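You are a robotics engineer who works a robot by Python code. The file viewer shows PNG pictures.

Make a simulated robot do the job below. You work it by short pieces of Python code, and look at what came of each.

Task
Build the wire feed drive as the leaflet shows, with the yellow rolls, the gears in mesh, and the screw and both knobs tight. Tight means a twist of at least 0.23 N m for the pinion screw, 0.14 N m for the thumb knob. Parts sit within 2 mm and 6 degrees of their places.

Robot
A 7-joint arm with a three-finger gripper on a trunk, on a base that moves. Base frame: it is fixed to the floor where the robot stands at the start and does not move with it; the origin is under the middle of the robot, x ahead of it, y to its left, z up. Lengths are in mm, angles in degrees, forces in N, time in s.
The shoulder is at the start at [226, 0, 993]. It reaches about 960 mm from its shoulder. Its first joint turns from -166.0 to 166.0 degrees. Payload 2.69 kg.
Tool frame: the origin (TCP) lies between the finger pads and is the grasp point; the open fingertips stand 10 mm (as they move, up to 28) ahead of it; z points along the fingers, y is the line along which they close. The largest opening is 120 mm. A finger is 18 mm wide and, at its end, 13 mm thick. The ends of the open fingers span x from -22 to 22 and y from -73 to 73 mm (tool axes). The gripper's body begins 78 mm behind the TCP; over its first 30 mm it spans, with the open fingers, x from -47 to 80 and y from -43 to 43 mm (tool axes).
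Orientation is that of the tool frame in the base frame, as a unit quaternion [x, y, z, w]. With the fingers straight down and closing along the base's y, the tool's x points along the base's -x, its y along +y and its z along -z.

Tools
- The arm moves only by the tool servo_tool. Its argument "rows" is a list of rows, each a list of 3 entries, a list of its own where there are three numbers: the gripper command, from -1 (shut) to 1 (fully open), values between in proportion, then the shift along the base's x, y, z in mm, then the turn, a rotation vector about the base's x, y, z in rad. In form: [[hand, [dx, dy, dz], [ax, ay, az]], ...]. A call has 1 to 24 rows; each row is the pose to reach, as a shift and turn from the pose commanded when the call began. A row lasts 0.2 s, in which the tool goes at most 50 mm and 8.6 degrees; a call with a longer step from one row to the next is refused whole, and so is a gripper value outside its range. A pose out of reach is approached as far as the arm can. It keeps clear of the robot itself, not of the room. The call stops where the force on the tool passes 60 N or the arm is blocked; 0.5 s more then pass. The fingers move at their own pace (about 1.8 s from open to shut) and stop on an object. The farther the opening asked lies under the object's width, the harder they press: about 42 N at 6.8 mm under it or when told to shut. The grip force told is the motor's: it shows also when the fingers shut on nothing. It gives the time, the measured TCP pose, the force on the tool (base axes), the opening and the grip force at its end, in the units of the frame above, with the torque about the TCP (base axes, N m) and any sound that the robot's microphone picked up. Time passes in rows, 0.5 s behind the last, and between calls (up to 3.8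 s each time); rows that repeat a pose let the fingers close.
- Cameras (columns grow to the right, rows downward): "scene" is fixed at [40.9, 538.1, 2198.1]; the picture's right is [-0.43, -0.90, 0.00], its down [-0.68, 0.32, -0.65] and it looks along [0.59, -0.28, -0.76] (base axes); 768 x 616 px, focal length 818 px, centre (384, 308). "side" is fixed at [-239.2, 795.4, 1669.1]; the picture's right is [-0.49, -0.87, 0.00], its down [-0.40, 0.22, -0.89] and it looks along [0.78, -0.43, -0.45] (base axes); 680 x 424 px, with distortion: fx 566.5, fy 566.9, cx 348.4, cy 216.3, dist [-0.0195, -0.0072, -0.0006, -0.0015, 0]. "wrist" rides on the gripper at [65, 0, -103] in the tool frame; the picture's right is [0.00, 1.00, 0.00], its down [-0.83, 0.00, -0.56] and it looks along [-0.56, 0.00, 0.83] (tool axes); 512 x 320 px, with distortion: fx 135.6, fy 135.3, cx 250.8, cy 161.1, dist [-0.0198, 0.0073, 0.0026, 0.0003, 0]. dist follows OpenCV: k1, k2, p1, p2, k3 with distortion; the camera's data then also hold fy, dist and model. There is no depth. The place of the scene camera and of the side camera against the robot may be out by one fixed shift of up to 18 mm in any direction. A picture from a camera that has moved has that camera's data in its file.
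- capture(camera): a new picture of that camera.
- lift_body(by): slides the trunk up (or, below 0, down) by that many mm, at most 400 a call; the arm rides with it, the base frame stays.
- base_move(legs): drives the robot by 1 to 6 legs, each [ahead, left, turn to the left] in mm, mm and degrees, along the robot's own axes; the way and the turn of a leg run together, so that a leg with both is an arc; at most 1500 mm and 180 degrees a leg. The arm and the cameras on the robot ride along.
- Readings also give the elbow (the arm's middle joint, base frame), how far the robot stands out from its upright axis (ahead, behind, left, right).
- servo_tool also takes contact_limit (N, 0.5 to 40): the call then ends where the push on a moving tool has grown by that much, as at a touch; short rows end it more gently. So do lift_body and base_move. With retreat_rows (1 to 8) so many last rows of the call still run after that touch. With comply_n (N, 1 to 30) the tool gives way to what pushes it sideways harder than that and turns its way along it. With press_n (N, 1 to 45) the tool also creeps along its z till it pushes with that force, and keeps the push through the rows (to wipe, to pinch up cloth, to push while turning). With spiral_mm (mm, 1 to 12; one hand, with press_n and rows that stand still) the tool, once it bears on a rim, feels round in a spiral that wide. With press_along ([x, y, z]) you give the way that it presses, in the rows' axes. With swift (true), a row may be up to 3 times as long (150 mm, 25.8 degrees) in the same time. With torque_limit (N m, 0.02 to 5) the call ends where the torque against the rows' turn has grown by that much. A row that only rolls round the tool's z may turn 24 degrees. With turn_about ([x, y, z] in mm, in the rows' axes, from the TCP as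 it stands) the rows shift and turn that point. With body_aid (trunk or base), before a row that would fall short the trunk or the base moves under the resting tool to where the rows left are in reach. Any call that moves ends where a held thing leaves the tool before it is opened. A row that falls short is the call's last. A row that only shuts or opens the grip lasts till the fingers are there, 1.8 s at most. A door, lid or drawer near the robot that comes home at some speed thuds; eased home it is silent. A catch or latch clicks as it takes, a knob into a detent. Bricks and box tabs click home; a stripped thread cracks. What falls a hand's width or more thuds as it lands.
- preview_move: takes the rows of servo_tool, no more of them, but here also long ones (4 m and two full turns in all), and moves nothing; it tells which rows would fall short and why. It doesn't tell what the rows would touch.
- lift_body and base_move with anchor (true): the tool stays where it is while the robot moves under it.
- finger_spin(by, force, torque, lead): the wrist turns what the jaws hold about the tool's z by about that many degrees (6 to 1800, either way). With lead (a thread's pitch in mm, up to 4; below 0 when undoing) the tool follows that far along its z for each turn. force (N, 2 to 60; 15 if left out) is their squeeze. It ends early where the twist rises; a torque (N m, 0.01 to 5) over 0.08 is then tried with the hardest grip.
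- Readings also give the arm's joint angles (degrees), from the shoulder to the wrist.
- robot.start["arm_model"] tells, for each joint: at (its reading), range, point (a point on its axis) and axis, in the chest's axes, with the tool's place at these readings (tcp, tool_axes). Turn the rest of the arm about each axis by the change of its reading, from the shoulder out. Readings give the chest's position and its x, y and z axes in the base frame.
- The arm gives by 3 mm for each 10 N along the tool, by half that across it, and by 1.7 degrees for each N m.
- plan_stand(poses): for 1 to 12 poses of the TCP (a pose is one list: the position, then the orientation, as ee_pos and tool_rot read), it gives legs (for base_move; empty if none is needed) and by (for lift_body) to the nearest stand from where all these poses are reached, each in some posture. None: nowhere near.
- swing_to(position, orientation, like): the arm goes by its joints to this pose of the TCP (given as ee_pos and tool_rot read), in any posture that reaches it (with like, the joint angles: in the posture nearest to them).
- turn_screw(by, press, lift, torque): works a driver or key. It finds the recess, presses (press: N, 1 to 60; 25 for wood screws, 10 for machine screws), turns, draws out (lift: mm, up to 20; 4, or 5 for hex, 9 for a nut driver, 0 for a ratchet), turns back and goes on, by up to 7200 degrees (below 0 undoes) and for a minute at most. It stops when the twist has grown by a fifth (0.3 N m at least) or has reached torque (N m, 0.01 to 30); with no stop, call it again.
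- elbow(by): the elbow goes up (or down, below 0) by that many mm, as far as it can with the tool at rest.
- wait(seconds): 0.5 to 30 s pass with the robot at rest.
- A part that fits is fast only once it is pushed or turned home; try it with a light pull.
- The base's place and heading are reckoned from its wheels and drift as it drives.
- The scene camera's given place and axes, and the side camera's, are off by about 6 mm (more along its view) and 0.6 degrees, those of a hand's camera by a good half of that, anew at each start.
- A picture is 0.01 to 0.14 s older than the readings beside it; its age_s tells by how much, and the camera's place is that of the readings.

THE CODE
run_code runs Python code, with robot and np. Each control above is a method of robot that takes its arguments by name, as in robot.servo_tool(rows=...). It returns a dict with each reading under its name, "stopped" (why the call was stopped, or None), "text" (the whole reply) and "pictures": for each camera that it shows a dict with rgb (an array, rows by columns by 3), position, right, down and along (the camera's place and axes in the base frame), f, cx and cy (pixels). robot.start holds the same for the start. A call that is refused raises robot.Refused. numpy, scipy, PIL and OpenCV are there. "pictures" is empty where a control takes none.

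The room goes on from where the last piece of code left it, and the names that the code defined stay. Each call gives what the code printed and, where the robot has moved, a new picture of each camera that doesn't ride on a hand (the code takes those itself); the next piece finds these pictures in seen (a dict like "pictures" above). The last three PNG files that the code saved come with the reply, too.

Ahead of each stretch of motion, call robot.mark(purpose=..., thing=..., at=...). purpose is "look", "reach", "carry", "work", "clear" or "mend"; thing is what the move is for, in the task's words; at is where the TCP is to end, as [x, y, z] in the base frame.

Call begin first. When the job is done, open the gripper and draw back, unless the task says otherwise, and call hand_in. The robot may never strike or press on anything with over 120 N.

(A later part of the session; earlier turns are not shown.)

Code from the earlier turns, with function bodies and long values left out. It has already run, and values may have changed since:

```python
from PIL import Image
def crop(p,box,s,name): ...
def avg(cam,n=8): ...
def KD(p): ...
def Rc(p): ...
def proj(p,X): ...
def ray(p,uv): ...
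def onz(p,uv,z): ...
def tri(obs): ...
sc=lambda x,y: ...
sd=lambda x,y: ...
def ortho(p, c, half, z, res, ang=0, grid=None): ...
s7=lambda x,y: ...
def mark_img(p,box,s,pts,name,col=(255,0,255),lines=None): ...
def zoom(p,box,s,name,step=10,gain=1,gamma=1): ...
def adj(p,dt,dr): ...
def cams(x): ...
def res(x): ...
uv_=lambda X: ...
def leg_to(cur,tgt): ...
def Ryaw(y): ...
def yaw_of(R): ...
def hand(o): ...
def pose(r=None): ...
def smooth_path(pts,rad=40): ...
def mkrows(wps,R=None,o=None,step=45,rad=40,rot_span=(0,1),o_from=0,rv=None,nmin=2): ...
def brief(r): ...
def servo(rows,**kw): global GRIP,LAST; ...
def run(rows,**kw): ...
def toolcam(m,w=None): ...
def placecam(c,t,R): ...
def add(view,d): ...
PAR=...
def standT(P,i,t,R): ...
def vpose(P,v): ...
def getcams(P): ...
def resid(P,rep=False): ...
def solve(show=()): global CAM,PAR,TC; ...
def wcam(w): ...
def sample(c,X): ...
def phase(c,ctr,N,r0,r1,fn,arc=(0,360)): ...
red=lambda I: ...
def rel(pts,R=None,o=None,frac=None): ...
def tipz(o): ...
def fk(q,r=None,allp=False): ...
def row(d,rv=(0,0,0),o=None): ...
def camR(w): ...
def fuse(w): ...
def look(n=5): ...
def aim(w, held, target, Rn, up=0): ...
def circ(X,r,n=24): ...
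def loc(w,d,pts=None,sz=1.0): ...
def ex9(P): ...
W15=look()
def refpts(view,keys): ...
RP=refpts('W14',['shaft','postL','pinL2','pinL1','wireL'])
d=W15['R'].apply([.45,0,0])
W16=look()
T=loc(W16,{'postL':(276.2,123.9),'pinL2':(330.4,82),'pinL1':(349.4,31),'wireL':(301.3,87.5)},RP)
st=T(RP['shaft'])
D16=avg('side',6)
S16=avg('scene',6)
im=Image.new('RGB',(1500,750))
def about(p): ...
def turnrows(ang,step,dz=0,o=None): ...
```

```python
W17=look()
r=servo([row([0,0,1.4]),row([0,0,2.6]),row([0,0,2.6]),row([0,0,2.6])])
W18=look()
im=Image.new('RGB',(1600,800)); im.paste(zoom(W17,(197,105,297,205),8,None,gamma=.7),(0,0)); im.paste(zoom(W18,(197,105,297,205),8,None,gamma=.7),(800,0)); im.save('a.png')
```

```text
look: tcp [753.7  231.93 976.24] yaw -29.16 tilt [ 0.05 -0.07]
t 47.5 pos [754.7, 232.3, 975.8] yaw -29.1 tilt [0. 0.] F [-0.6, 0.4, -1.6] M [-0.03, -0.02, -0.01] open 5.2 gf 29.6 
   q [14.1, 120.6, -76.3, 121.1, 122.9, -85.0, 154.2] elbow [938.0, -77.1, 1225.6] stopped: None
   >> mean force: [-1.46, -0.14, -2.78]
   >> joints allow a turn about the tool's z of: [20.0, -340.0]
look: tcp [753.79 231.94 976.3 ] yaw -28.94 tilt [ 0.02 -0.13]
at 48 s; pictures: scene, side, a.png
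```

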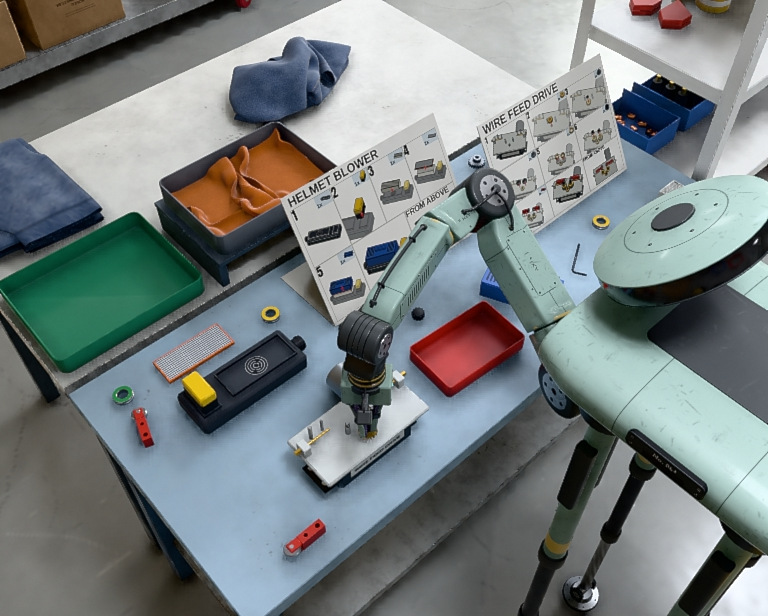

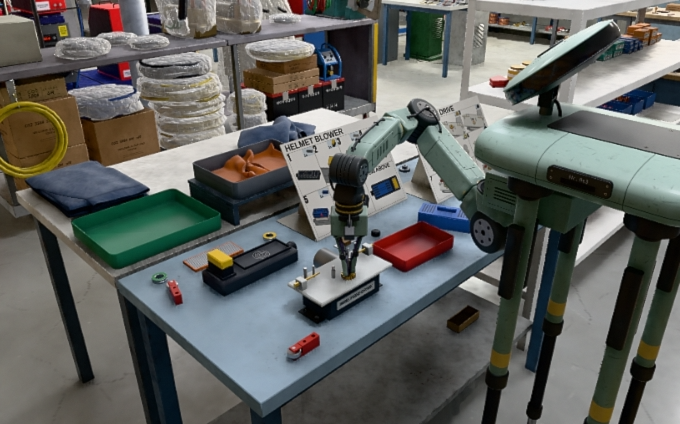

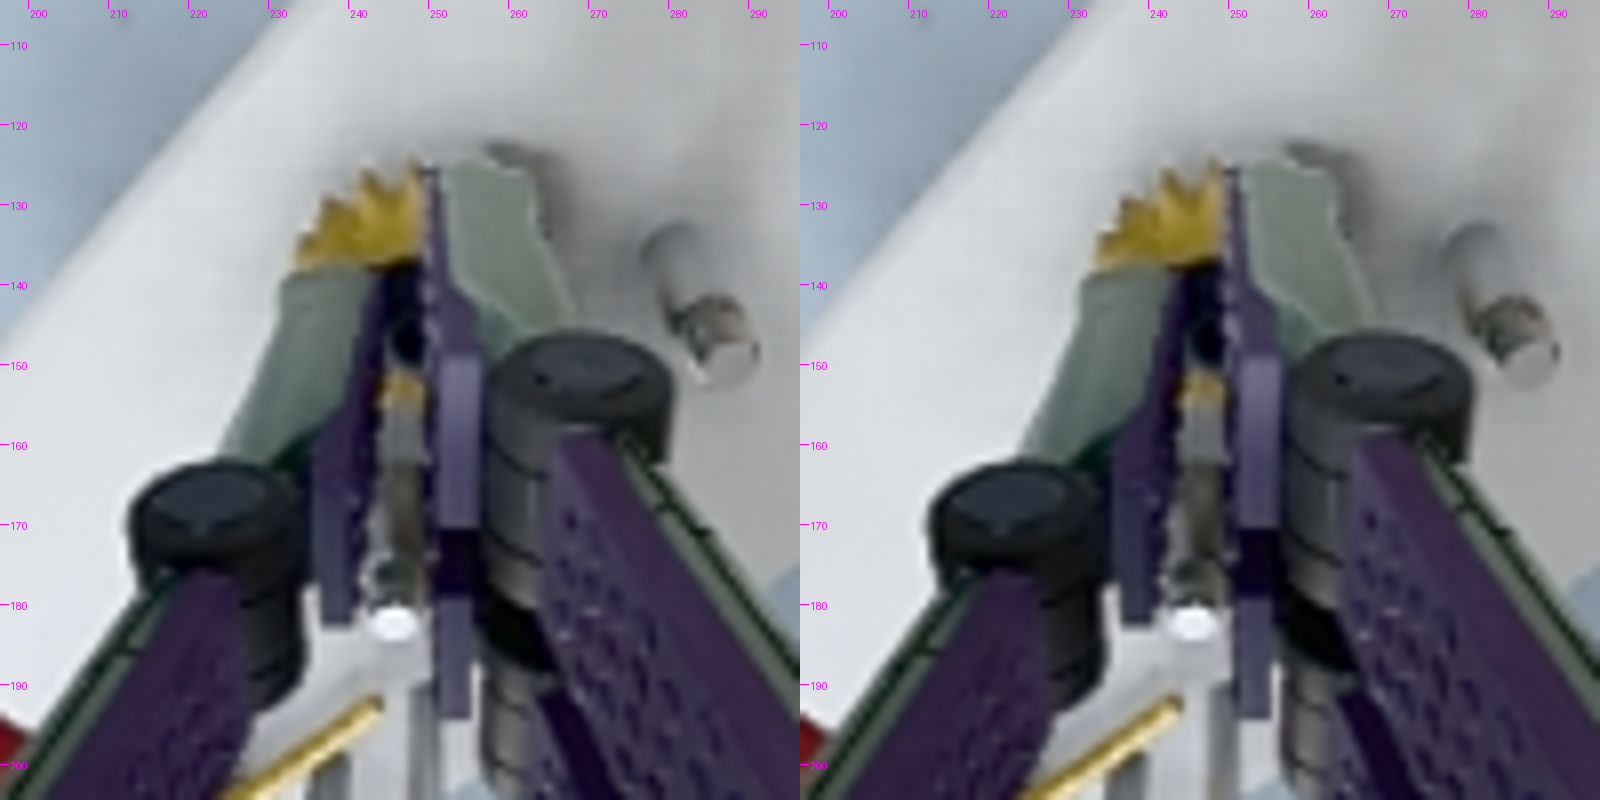

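```python
def stroke(ang,ax,o_open,o_shut,pitch,step=18,tl=.1,dz0=0,back=None,lift=.3):
    back=ang if back is None else back
    rows=[row([0,0,dz0+lift],o=o_open)]+[row([0,0,dz0+lift],r_[2],o=o_open) for r_ in turnrows(back,22)]
    rows+=[row([0,0,dz0],rows[-1][2],o=o_open),row([0,0,dz0],rows[-1][2],o=o_shut)]
    r=servo(rows,turn_about=about(ax))
    if r['stopped'] or np.hypot(*r['force'][:2])>10: return r
    return servo(turnrows(-ang,step,dz=-pitch*ang/360),turn_about=about(ax),torque_limit=tl)
r=stroke(285,(0,1.65),12,4.5,.8,dz0=-.8)
```

```text
t 51.7 pos [753.4, 235.1, 977.6] yaw -103.8 tilt [ 0.12 -0.34] F [0.4, -0.6, -0.4] M [0.0, 0.0, 0.06] open 6.3 gf 9.6 
   q [7.5, 102.7, -68.1, 120.8, 112.6, -101.8, -122.0] elbow [973.1, -40.5, 1128.4] stopped: None
   >> joints allow a turn about the tool's z of: [300.0, -50.0]
t 55.3 pos [753.2, 232.3, 977.3] yaw -29.0 tilt [ 0.19 -0.17] F [-1.2, -0.2, -0.1] M [0.06, 0.05, 0.01] open 6.3 gf 8.1 
   q [11.7, 112.8, -73.1, 121.2, 118.2, -91.8, 158.2] elbow [958.7, -64.1, 1187.2] stopped: None
   >> joints allow a turn about the tool's z of: [20.0, -340.0]
at 55 s; pictures: scene, side
```

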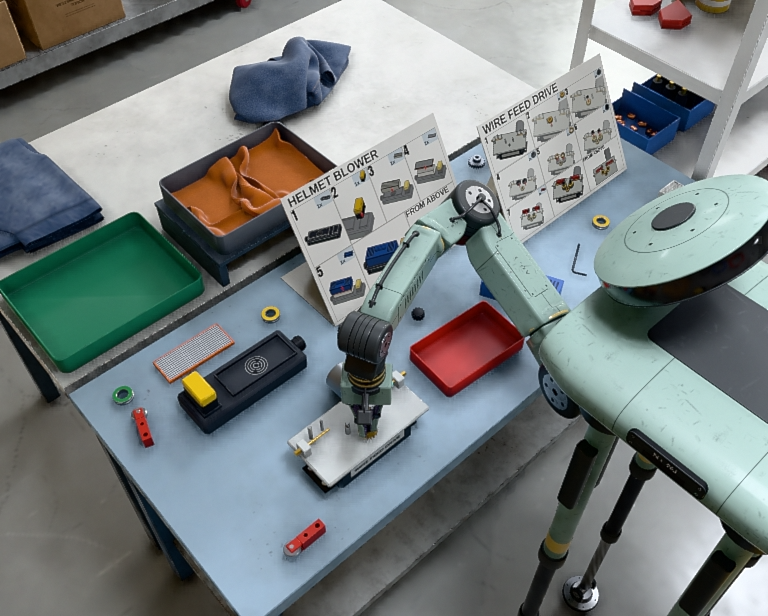

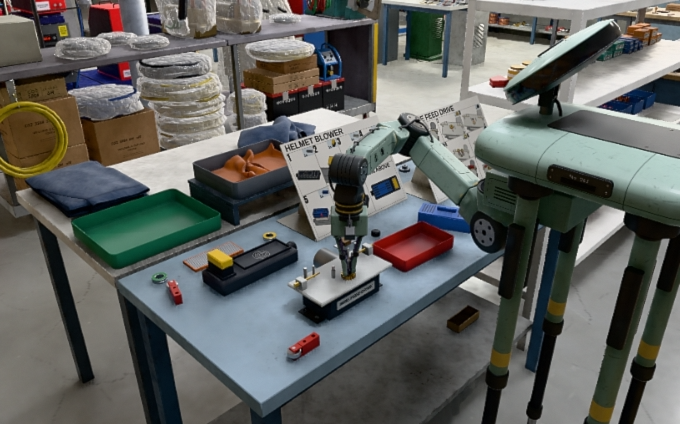

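```python
W19=look()
r=stroke(285,(0,1.65),12,2,.8,dz0=-.2,step=16)
W20=look()
if not r['stopped'] and r['grasp_force']>10: r=stroke(285,(0,1.65),12,2,.8,step=14)
W21=look()
im=Image.new('RGB',(1560,780))
for i,w in enumerate((W19,W20,W21)): im.paste(zoom(w,(227,115,267,175),13,None,gamma=.5),(520*i,0))
im.save('a.png')
```

```text
look: tcp [753.37 232.02 976.7 ] yaw -28.96 tilt [ 0.17 -0.25]
t 59.8 pos [753.1, 234.4, 976.2] yaw -103.6 tilt [ 0.07 -0.09] F [0.0, 0.5, -1.0] M [0.08, 0.06, 0.02] open 5.3 gf 40.3 
   q [9.0, 106.1, -69.9, 121.0, 114.2, -98.2, -123.8] elbow [969.6, -51.7, 1147.3] stopped: None
   >> joints allow a turn about the tool's z of: [300.0, -50.0]
t 63.8 pos [754.5, 232.2, 975.4] yaw -28.9 tilt [-0.17 -0.19] F [-3.7, -1.6, -0.2] M [0.01, 0.06, 0.01] open 5.3 gf 40.2 
   q [11.5, 112.2, -72.9, 121.1, 117.8, -92.3, 158.6] elbow [957.3, -63.5, 1180.7] stopped: None
   >> joints allow a turn about the tool's z of: [20.0, -340.0]
look: tcp [753.75 232.46 975.63] yaw -29.00 tilt [-0.01 -0.3 ]
t 68.3 pos [752.6, 233.9, 975.6] yaw -103.6 tilt [ 0.07 -0.09] F [-1.2, 0.9, -0.4] M [0.04, 0.0, 0.0] open 5.3 gf 40.9 
   q [8.8, 105.6, -69.7, 121.0, 114.0, -98.6, -123.6] elbow [970.8, -45.5, 1144.6] stopped: None
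   >> joints allow a turn about the tool's z of: [300.0, -50.0]
t 72.9 pos [754.9, 232.0, 975.4] yaw -28.9 tilt [-0.05  0.25] F [-1.0, 0.7, 1.2] M [-0.02, -0.01, -0.03] open 5.3 gf 41.0 
   q [11.9, 112.2, -72.8, 121.5, 117.7, -91.8, 158.4] elbow [956.2, -66.8, 1181.4] stopped: None
   >> joints allow a turn about the tool's z of: [20.0, -340.0]
look: tcp [754.08 231.95 975.57] yaw -28.76 tilt [0.01 0.11]
at 73 s; pictures: scene, side, a.png
```

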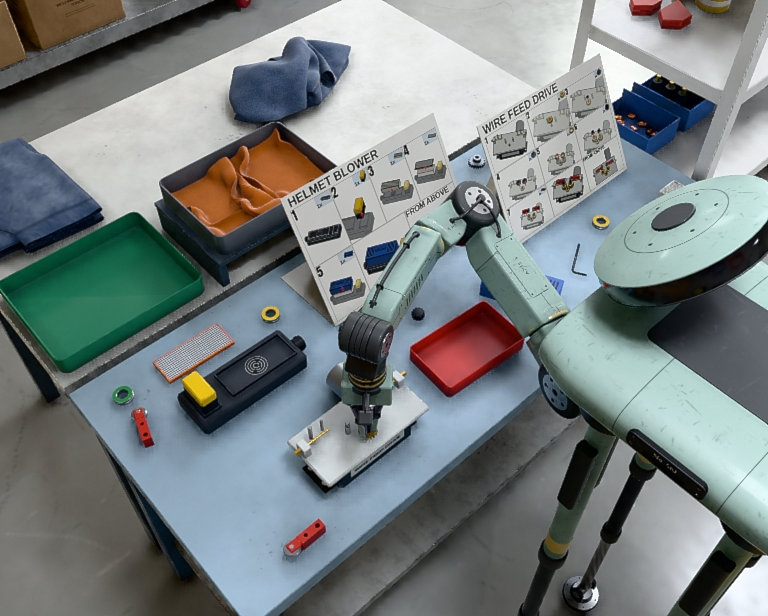

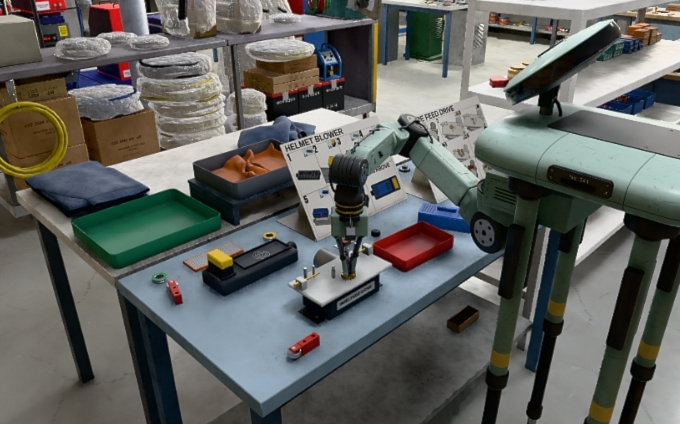

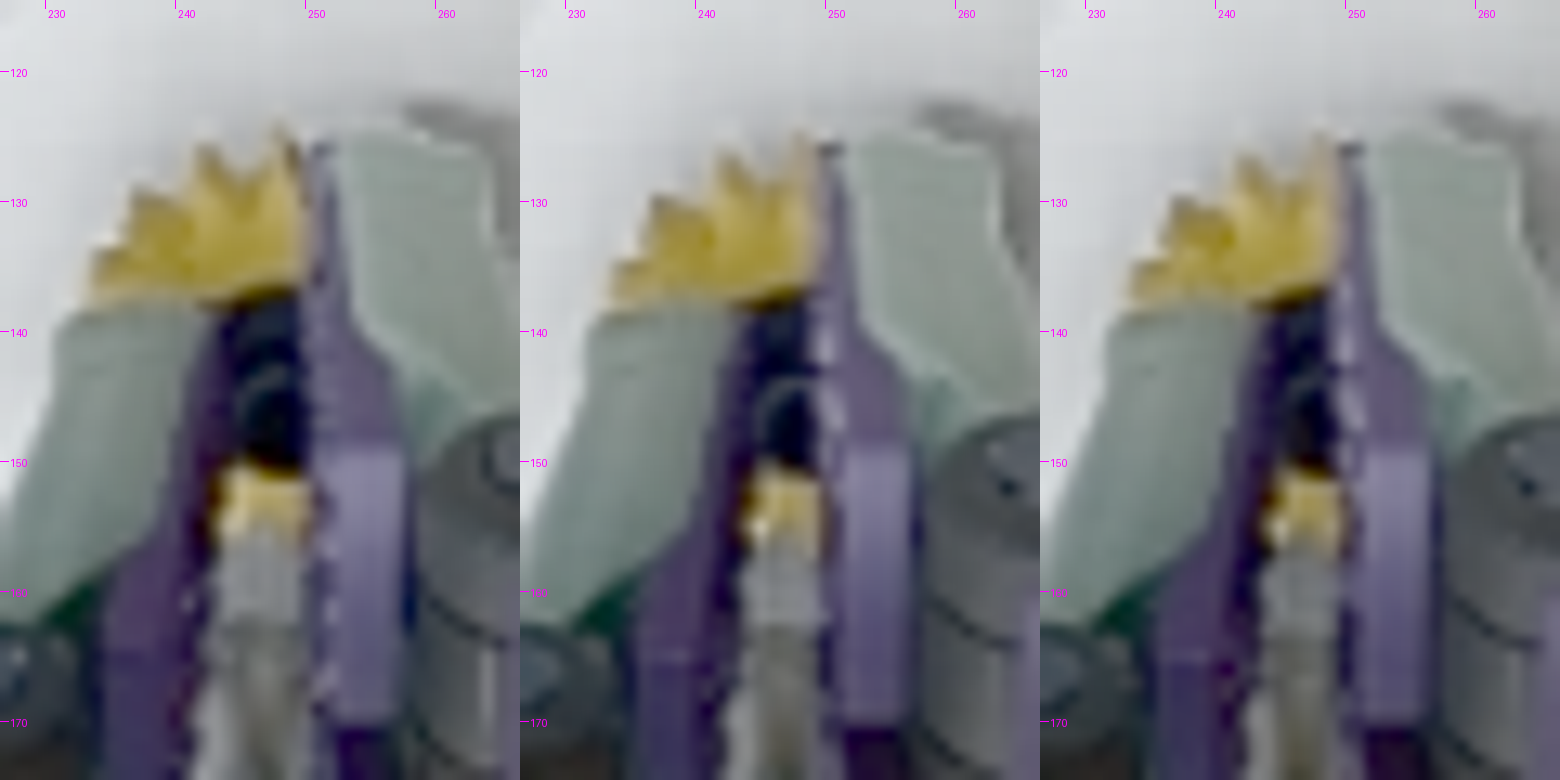

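```python
for i in range(2):
    r=stroke(285,(0,1.65),12,2,.8,step=12,tl=.1)
    if r['stopped'] or r['grasp_force']<10: break
W22=look(); zoom(W22,(217,115,297,190),12,'a.png',gamma=.5)
```

```text
t 77.4 pos [753.7, 234.2, 974.8] yaw -103.9 tilt [ 0.05 -0.25] F [-2.2, -0.4, 1.1] M [-0.01, 0.05, 0.03] open 5.3 gf 40.7 
   q [8.8, 105.9, -70.1, 121.0, 114.1, -98.3, -123.5] elbow [971.7, -49.3, 1147.1] stopped: None
   >> joints allow a turn about the tool's z of: [300.0, -50.0]
t 81.5 pos [756.4, 232.2, 974.6] yaw 53.2 tilt [-0.05  0.1 ] F [0.0, 0.1, -0.6] M [-0.01, 0.06, -0.06] open 5.0 gf 40.5 
   q [11.2, 110.1, -72.0, 121.2, 116.5, -93.9, 76.8] elbow [963.1, -62.3, 1168.5] stopped: stopped in row 19: the torque grew by the amount asked; the commanded pose is now the measured one
   >> joints allow a turn about the tool's z of: [100.0, -250.0]
   >> stopped in row 19: the torque grew by the amount asked; the commanded pose is now the measured one
look: tcp [756.   232.78 974.86] yaw 53.35 tilt [-0.14  0.13]
at 82 s; pictures: scene, side, a.png
```

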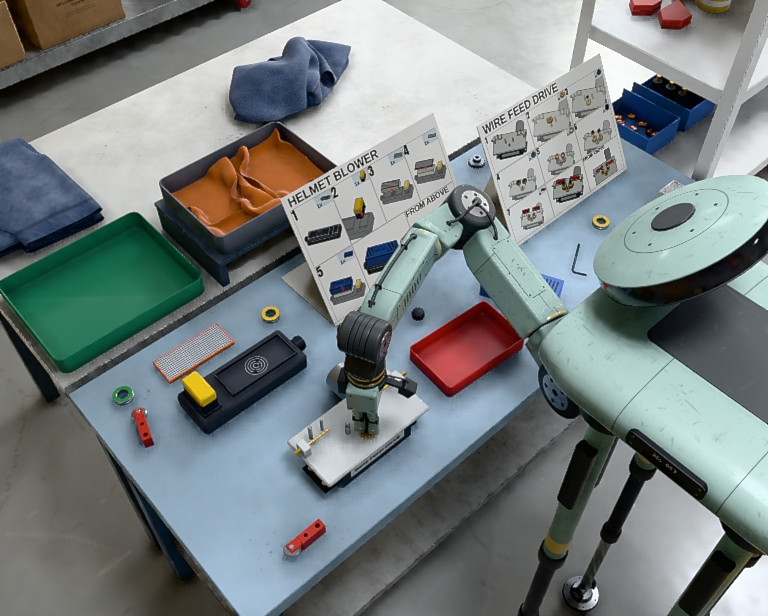

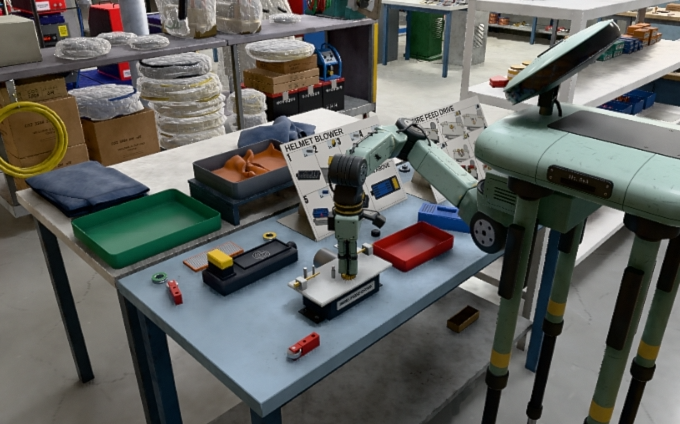

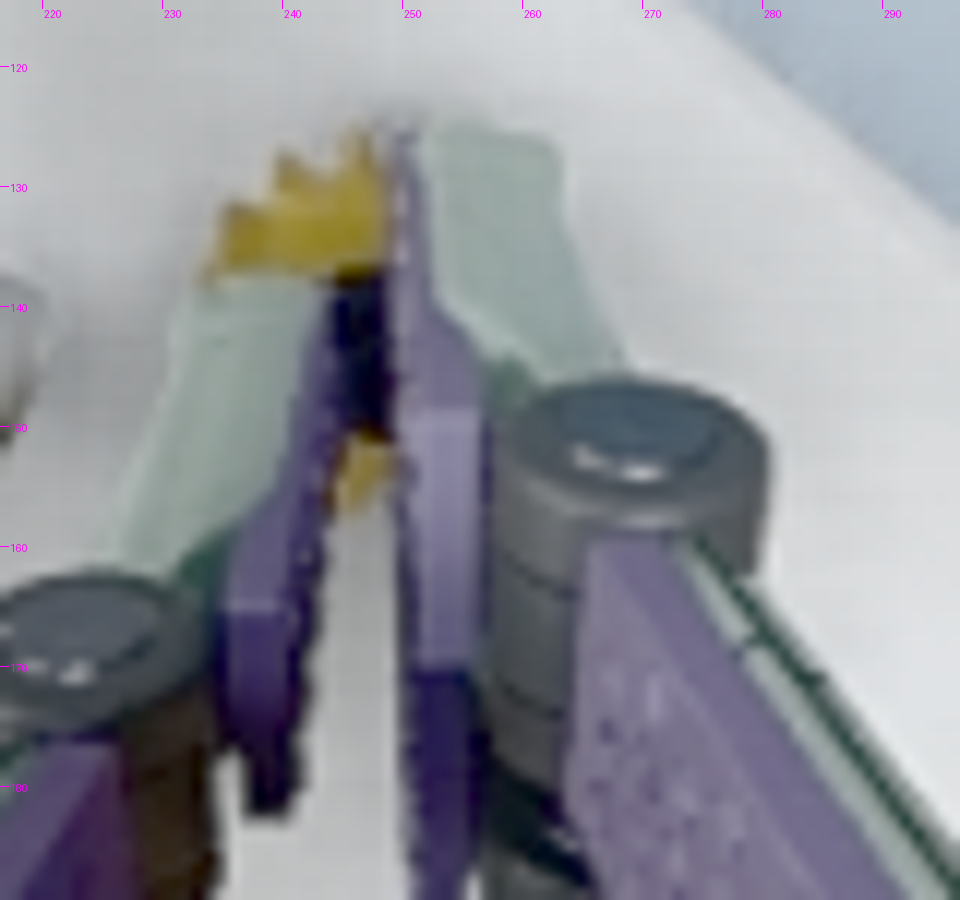

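```python
r=servo(turnrows(-10,1.25),turn_about=about((0,1.65)),torque_limit=.34)
```

```text
t 84.7 pos [756.2, 232.0, 974.6] yaw 43.9 tilt [-0.04  0.11] F [-0.2, 0.7, -0.5] M [0.08, -0.04, 0.12] open 5.5 gf 40.3 
   q [11.2, 110.0, -71.8, 121.3, 116.4, -94.1, 86.3] elbow [964.5, -61.2, 1168.5] stopped: None
   >> joints allow a turn about the tool's z of: [90.0, -260.0]
at 85 s; pictures: scene, side
```

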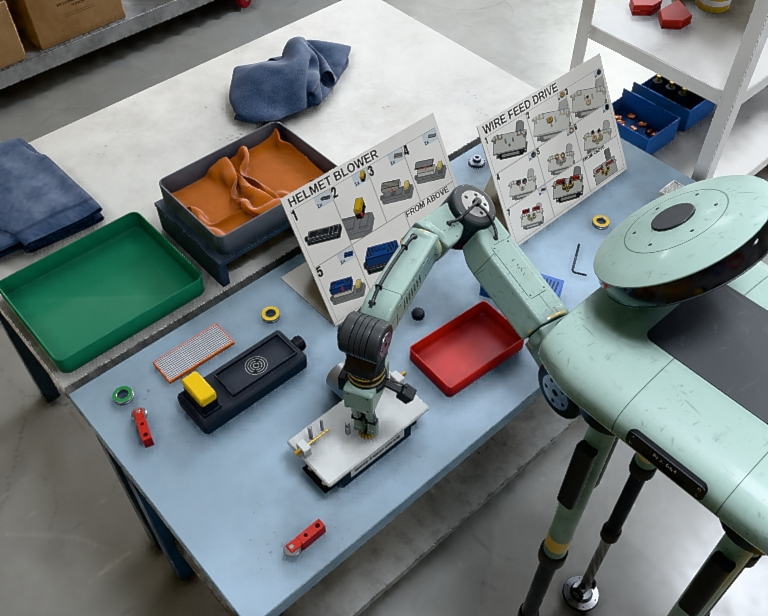

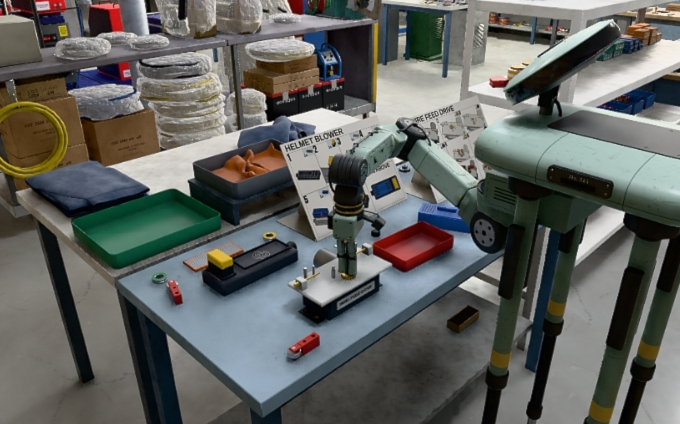

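```python
W23=look()
r=servo(turnrows(-24,2),turn_about=about((0,1.65)),torque_limit=.22)
W24=look()
im=Image.new('RGB',(1500,500))
for i,w in enumerate((W22,W23,W24)): 
    c=wcam(w); im.paste(ortho(c,PAR['Xshaft'],25,944.3,.1,grid=10),(500*i,0))
im.save('a.png')
```

```text
look: tcp [756.23 232.3  974.36] yaw 43.98 tilt [0.06 0.08]
t 88.6 pos [756.3, 231.8, 974.3] yaw 19.5 tilt [-0.02  0.11] F [-0.5, -0.2, 0.0] M [-0.04, 0.0, -0.05] open 4.0 gf 40.2 
   q [11.4, 110.5, -72.0, 121.4, 116.7, -93.8, 110.6] elbow [962.2, -62.6, 1171.1] stopped: None
   >> joints allow a turn about the tool's z of: [60.0, -290.0]
look: tcp [755.49 231.36 975.13] yaw 19.51 tilt [ 0.17 -0.08]
at 89 s; pictures: scene, side, a.png
```

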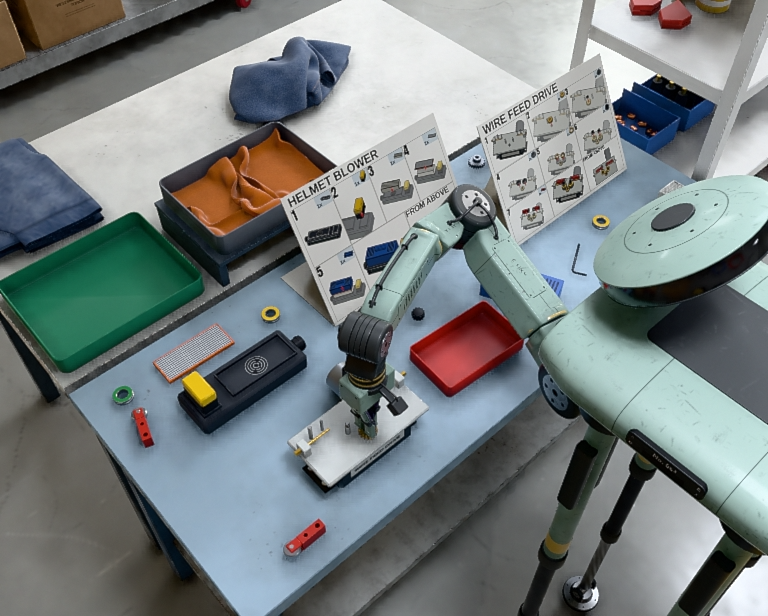

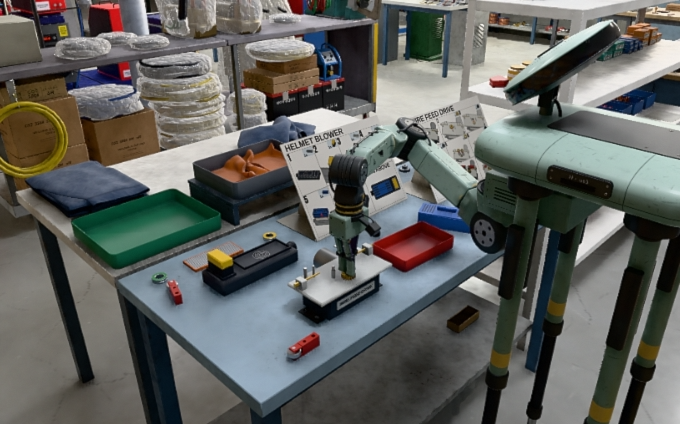

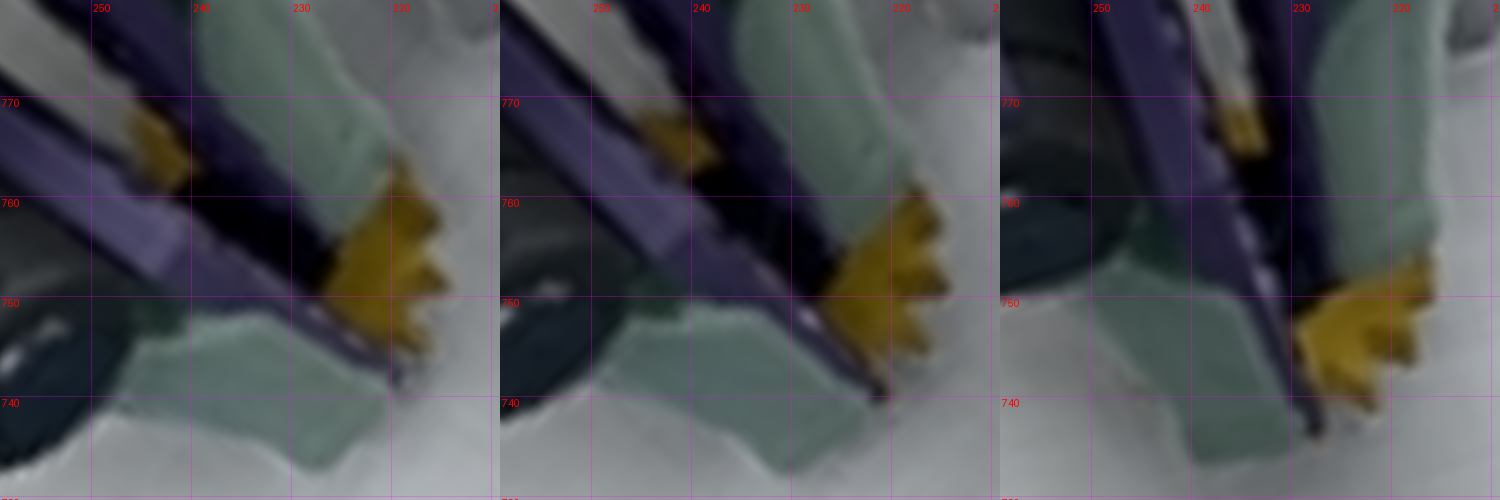

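```python
robot.mark(purpose='work',thing='pinion screw',at=[755,234.5,972.5])
d=Ryaw(130).apply([0,1.2,0])
rows=[row([0,0,.3],o=12)]+[row(d*(i+1)/6+[0,0,.3],[0,0,np.radians(110.5)*(i+1)/6],o=12 if i<4 else 23) for i in range(6)]
r=servo(rows,turn_about=about((0,1.65)))
W25=look(10); zoom(W25,(150,10,300,170),8,'b.png'); zoom(W25,(217,115,277,175),16,'a.png',gamma=.5,step=5)
```

```text
t 90.7 pos [755.1, 233.1, 974.7] yaw 130.2 tilt [-0.1  -0.21] F [0.3, -0.2, 0.5] M [0.01, 0.0, -0.01] open 22.6 gf 0.0 
   q [9.1, 105.3, -69.8, 120.8, 114.0, -98.7, 2.2] elbow [969.0, -46.5, 1143.2] stopped: None
   >> joints allow a turn about the tool's z of: [180.0, -180.0]
look: tcp [755.26 234.12 974.74] yaw 130.21 tilt [-0.28 -0.03]
at 91 s; pictures: scene, side, b.png, a.png
```

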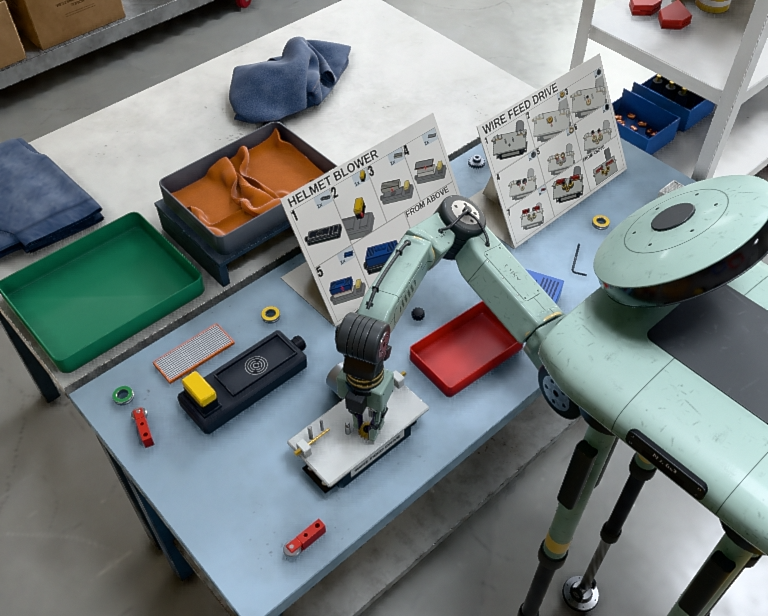

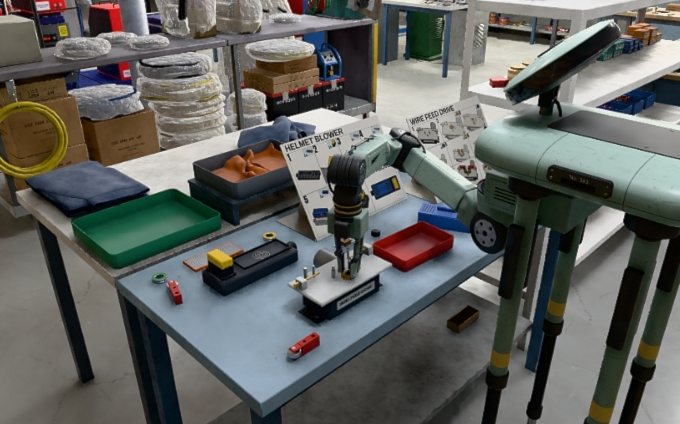

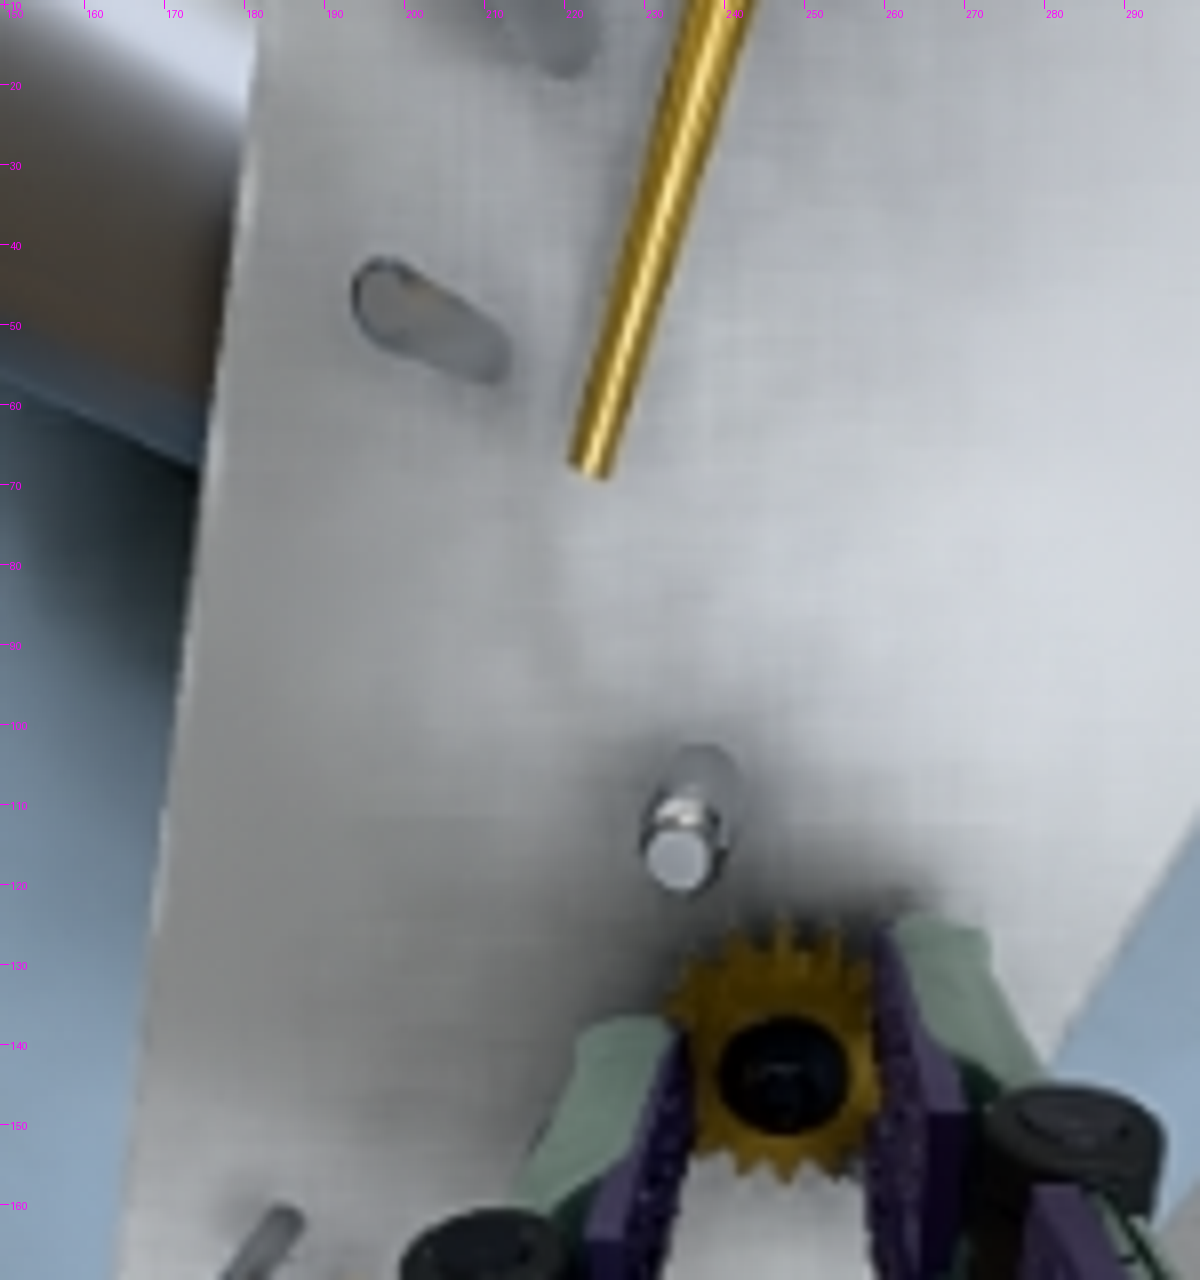

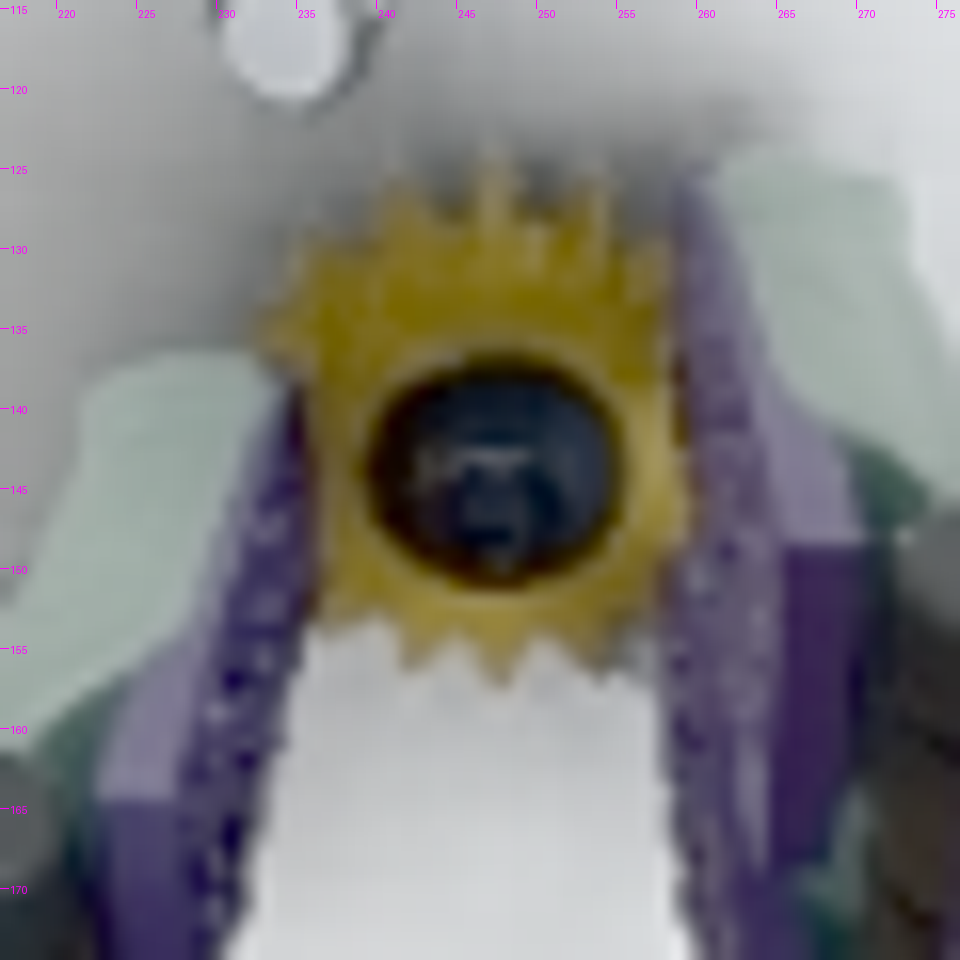

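```python
print(onz(TC,(247.2,143.9),29.7))
d=W25['R'].apply([0,-.3,0])
r=servo([row(d+[0,0,-z]) for z in np.arange(1.2,5.1,.6)],contact_limit=2.5)
r=servo([row([0,0,0],o=0)]*3)
W26=look(); zoom(W26,(217,115,277,175),16,'a.png',gamma=.5,step=5)
```

```text
[-0.11 -0.08 29.7 ]
t 92.4 pos [756.5, 234.3, 972.1] yaw 129.8 tilt [-0.15 -0.06] F [0.5, 0.6, 1.0] M [0.02, -0.01, -0.02] open 22.6 gf 0.1 
   q [9.1, 105.1, -70.0, 121.0, 113.7, -98.5, 2.5] elbow [973.2, -49.9, 1142.4] stopped: stopped in row 6: the force on the tool changed by as much as was asked; the commanded pose now lies on the row's line, as far along as the tool got
   >> joints allow a turn about the tool's z of: [180.0, -180.0]
   >> stopped in row 6: the force on the tool changed by as much as was asked; the commanded pose now lies on the row's line, as far along as the tool got
t 93.7 pos [756.7, 234.7, 972.6] yaw 129.9 tilt [-0.05 -0.1 ] F [0.9, 2.2, 1.5] M [0.02, -0.03, 0.08] open 7.3 gf 42.4 
   q [9.1, 105.2, -69.9, 121.0, 113.6, -98.6, 2.3] elbow [973.2, -49.9, 1142.4] stopped: None
   >> mean force: [0.44, 0.39, 1.41]
   >> joints allow a turn about the tool's z of: [180.0, -180.0]
look: tcp [756.07 234.61 973.22] yaw 130.14 tilt [-0.13  0.05]
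at 94 s; pictures: scene, side, a.png
```

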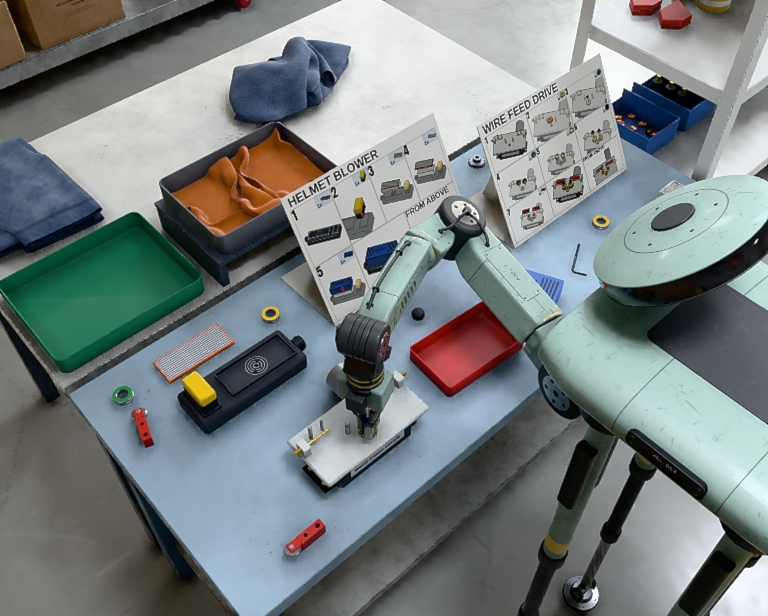

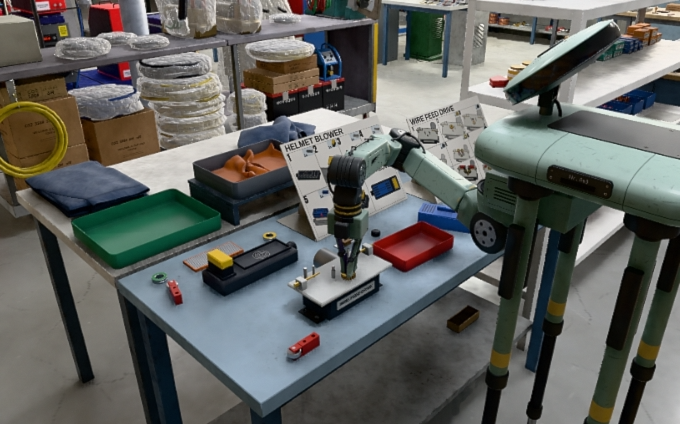

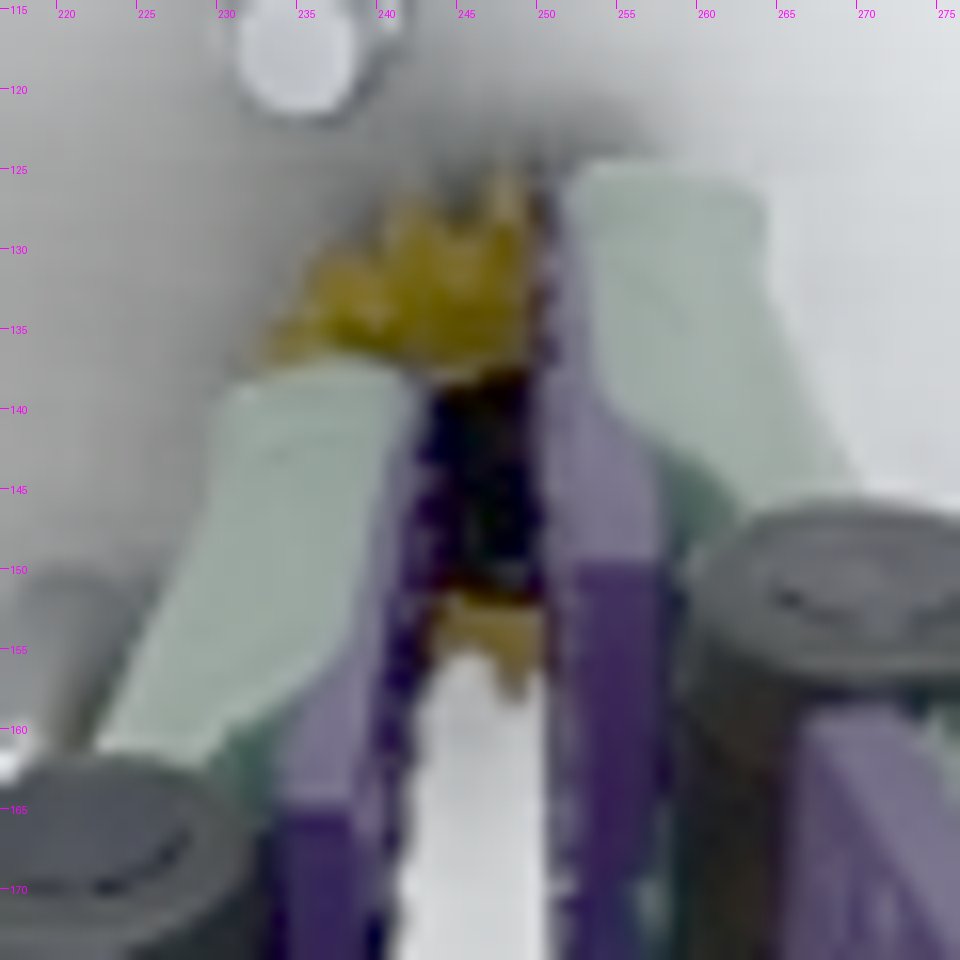

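```python
for i in range(4):
    r=servo(turnrows(-3,1.5),turn_about=about((0,1.2)),torque_limit=.33)
    if r['stopped'] or r['moment'][2]>.3: break
```

```text
t 94.4 pos [756.9, 234.0, 973.9] yaw 127.3 tilt [0.1  0.21] F [3.0, 3.5, 0.9] M [0.11, 0.02, 0.06] open 4.4 gf 41.0 
   q [9.3, 105.5, -70.1, 121.1, 113.6, -98.2, 4.9] elbow [970.8, -49.7, 1143.0] stopped: None
   >> joints allow a turn about the tool's z of: [170.0, -180.0]
t 95.0 pos [757.1, 234.0, 974.0] yaw 124.2 tilt [0.16 0.3 ] F [3.0, 3.2, 3.0] M [0.15, -0.07, 0.01] open 4.4 gf 40.4 
   q [9.5, 105.9, -70.2, 121.2, 113.6, -97.7, 7.9] elbow [971.6, -50.5, 1146.2] stopped: None
   >> joints allow a turn about the tool's z of: [170.0, -180.0]
t 95.7 pos [757.4, 234.0, 974.0] yaw 121.1 tilt [0.27 0.24] F [2.1, 3.0, -0.5] M [0.07, -0.08, 0.04] open 4.4 gf 40.2 
   q [9.6, 106.3, -70.5, 121.1, 113.9, -97.4, 10.8] elbow [970.9, -52.0, 1146.8] stopped: None
   >> joints allow a turn about the tool's z of: [170.0, -190.0]
t 96.3 pos [757.5, 235.2, 973.8] yaw 118.2 tilt [0.12 0.2 ] F [2.2, 3.6, 0.2] M [0.05, 0.0, 0.15] open 3.9 gf 39.5 
   q [9.7, 106.7, -70.6, 121.1, 114.1, -97.1, 13.4] elbow [970.0, -54.7, 1148.1] stopped: None
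   >> joints allow a turn about the tool's z of: [160.0, -190.0]
at 96 s; pictures: scene, side
```

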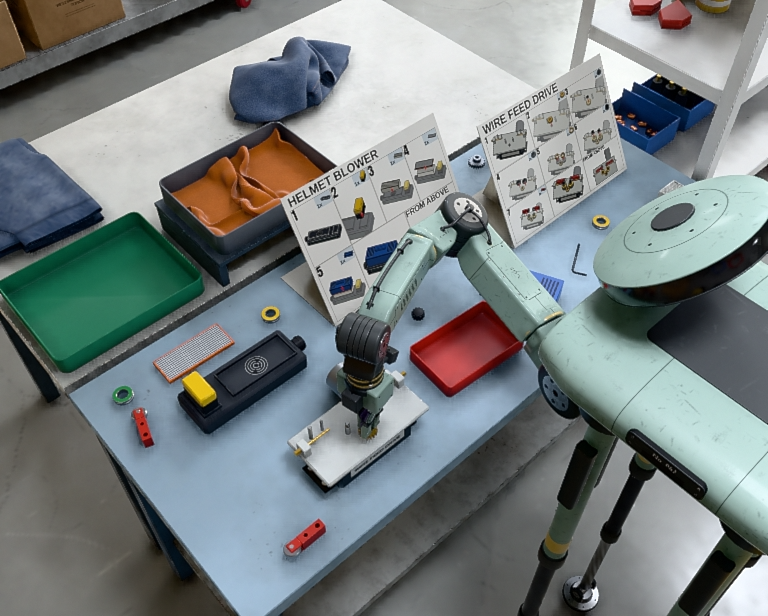

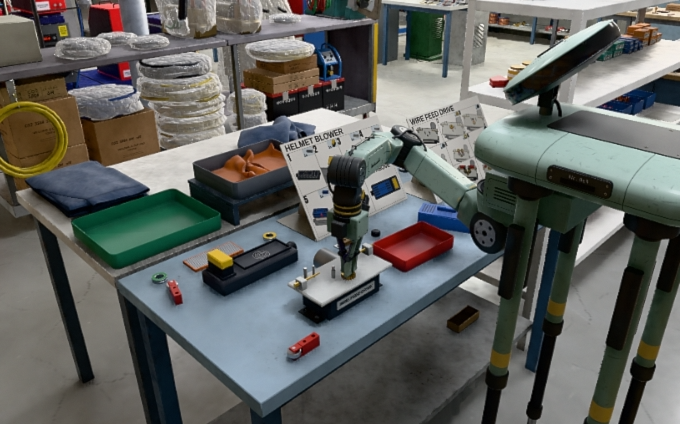

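```python
robot.mark(purpose='mend',thing='pinion screw',at=[752,240,974.5])
d=pose()[1].apply([-6.6,0,0])
r=servo([row([0,0,1.5],o=15),row(d*.5+[0,0,1.9],o=15),row(d+[0,0,1.9],o=15)])
W27=look(10); zoom(W27,(217,110,277,170),16,'a.png',gamma=.5,step=5)
```

```text
t 97.1 pos [758.8, 236.5, 973.2] yaw 118.4 tilt [ 0.32 -0.59] F [15.5, -6.9, -1.4] M [-0.13, -0.08, 0.16] open 13.8 gf 0.1 
   q [8.9, 106.8, -71.1, 120.2, 114.3, -97.8, 13.3] elbow [966.5, -47.5, 1149.2] stopped: None
   >> joints allow a turn about the tool's z of: [160.0, -190.0]
look: tcp [758.78 236.44 973.35] yaw 118.39 tilt [ 0.25 -0.37]
at 97 s; pictures: scene, side, a.png
```

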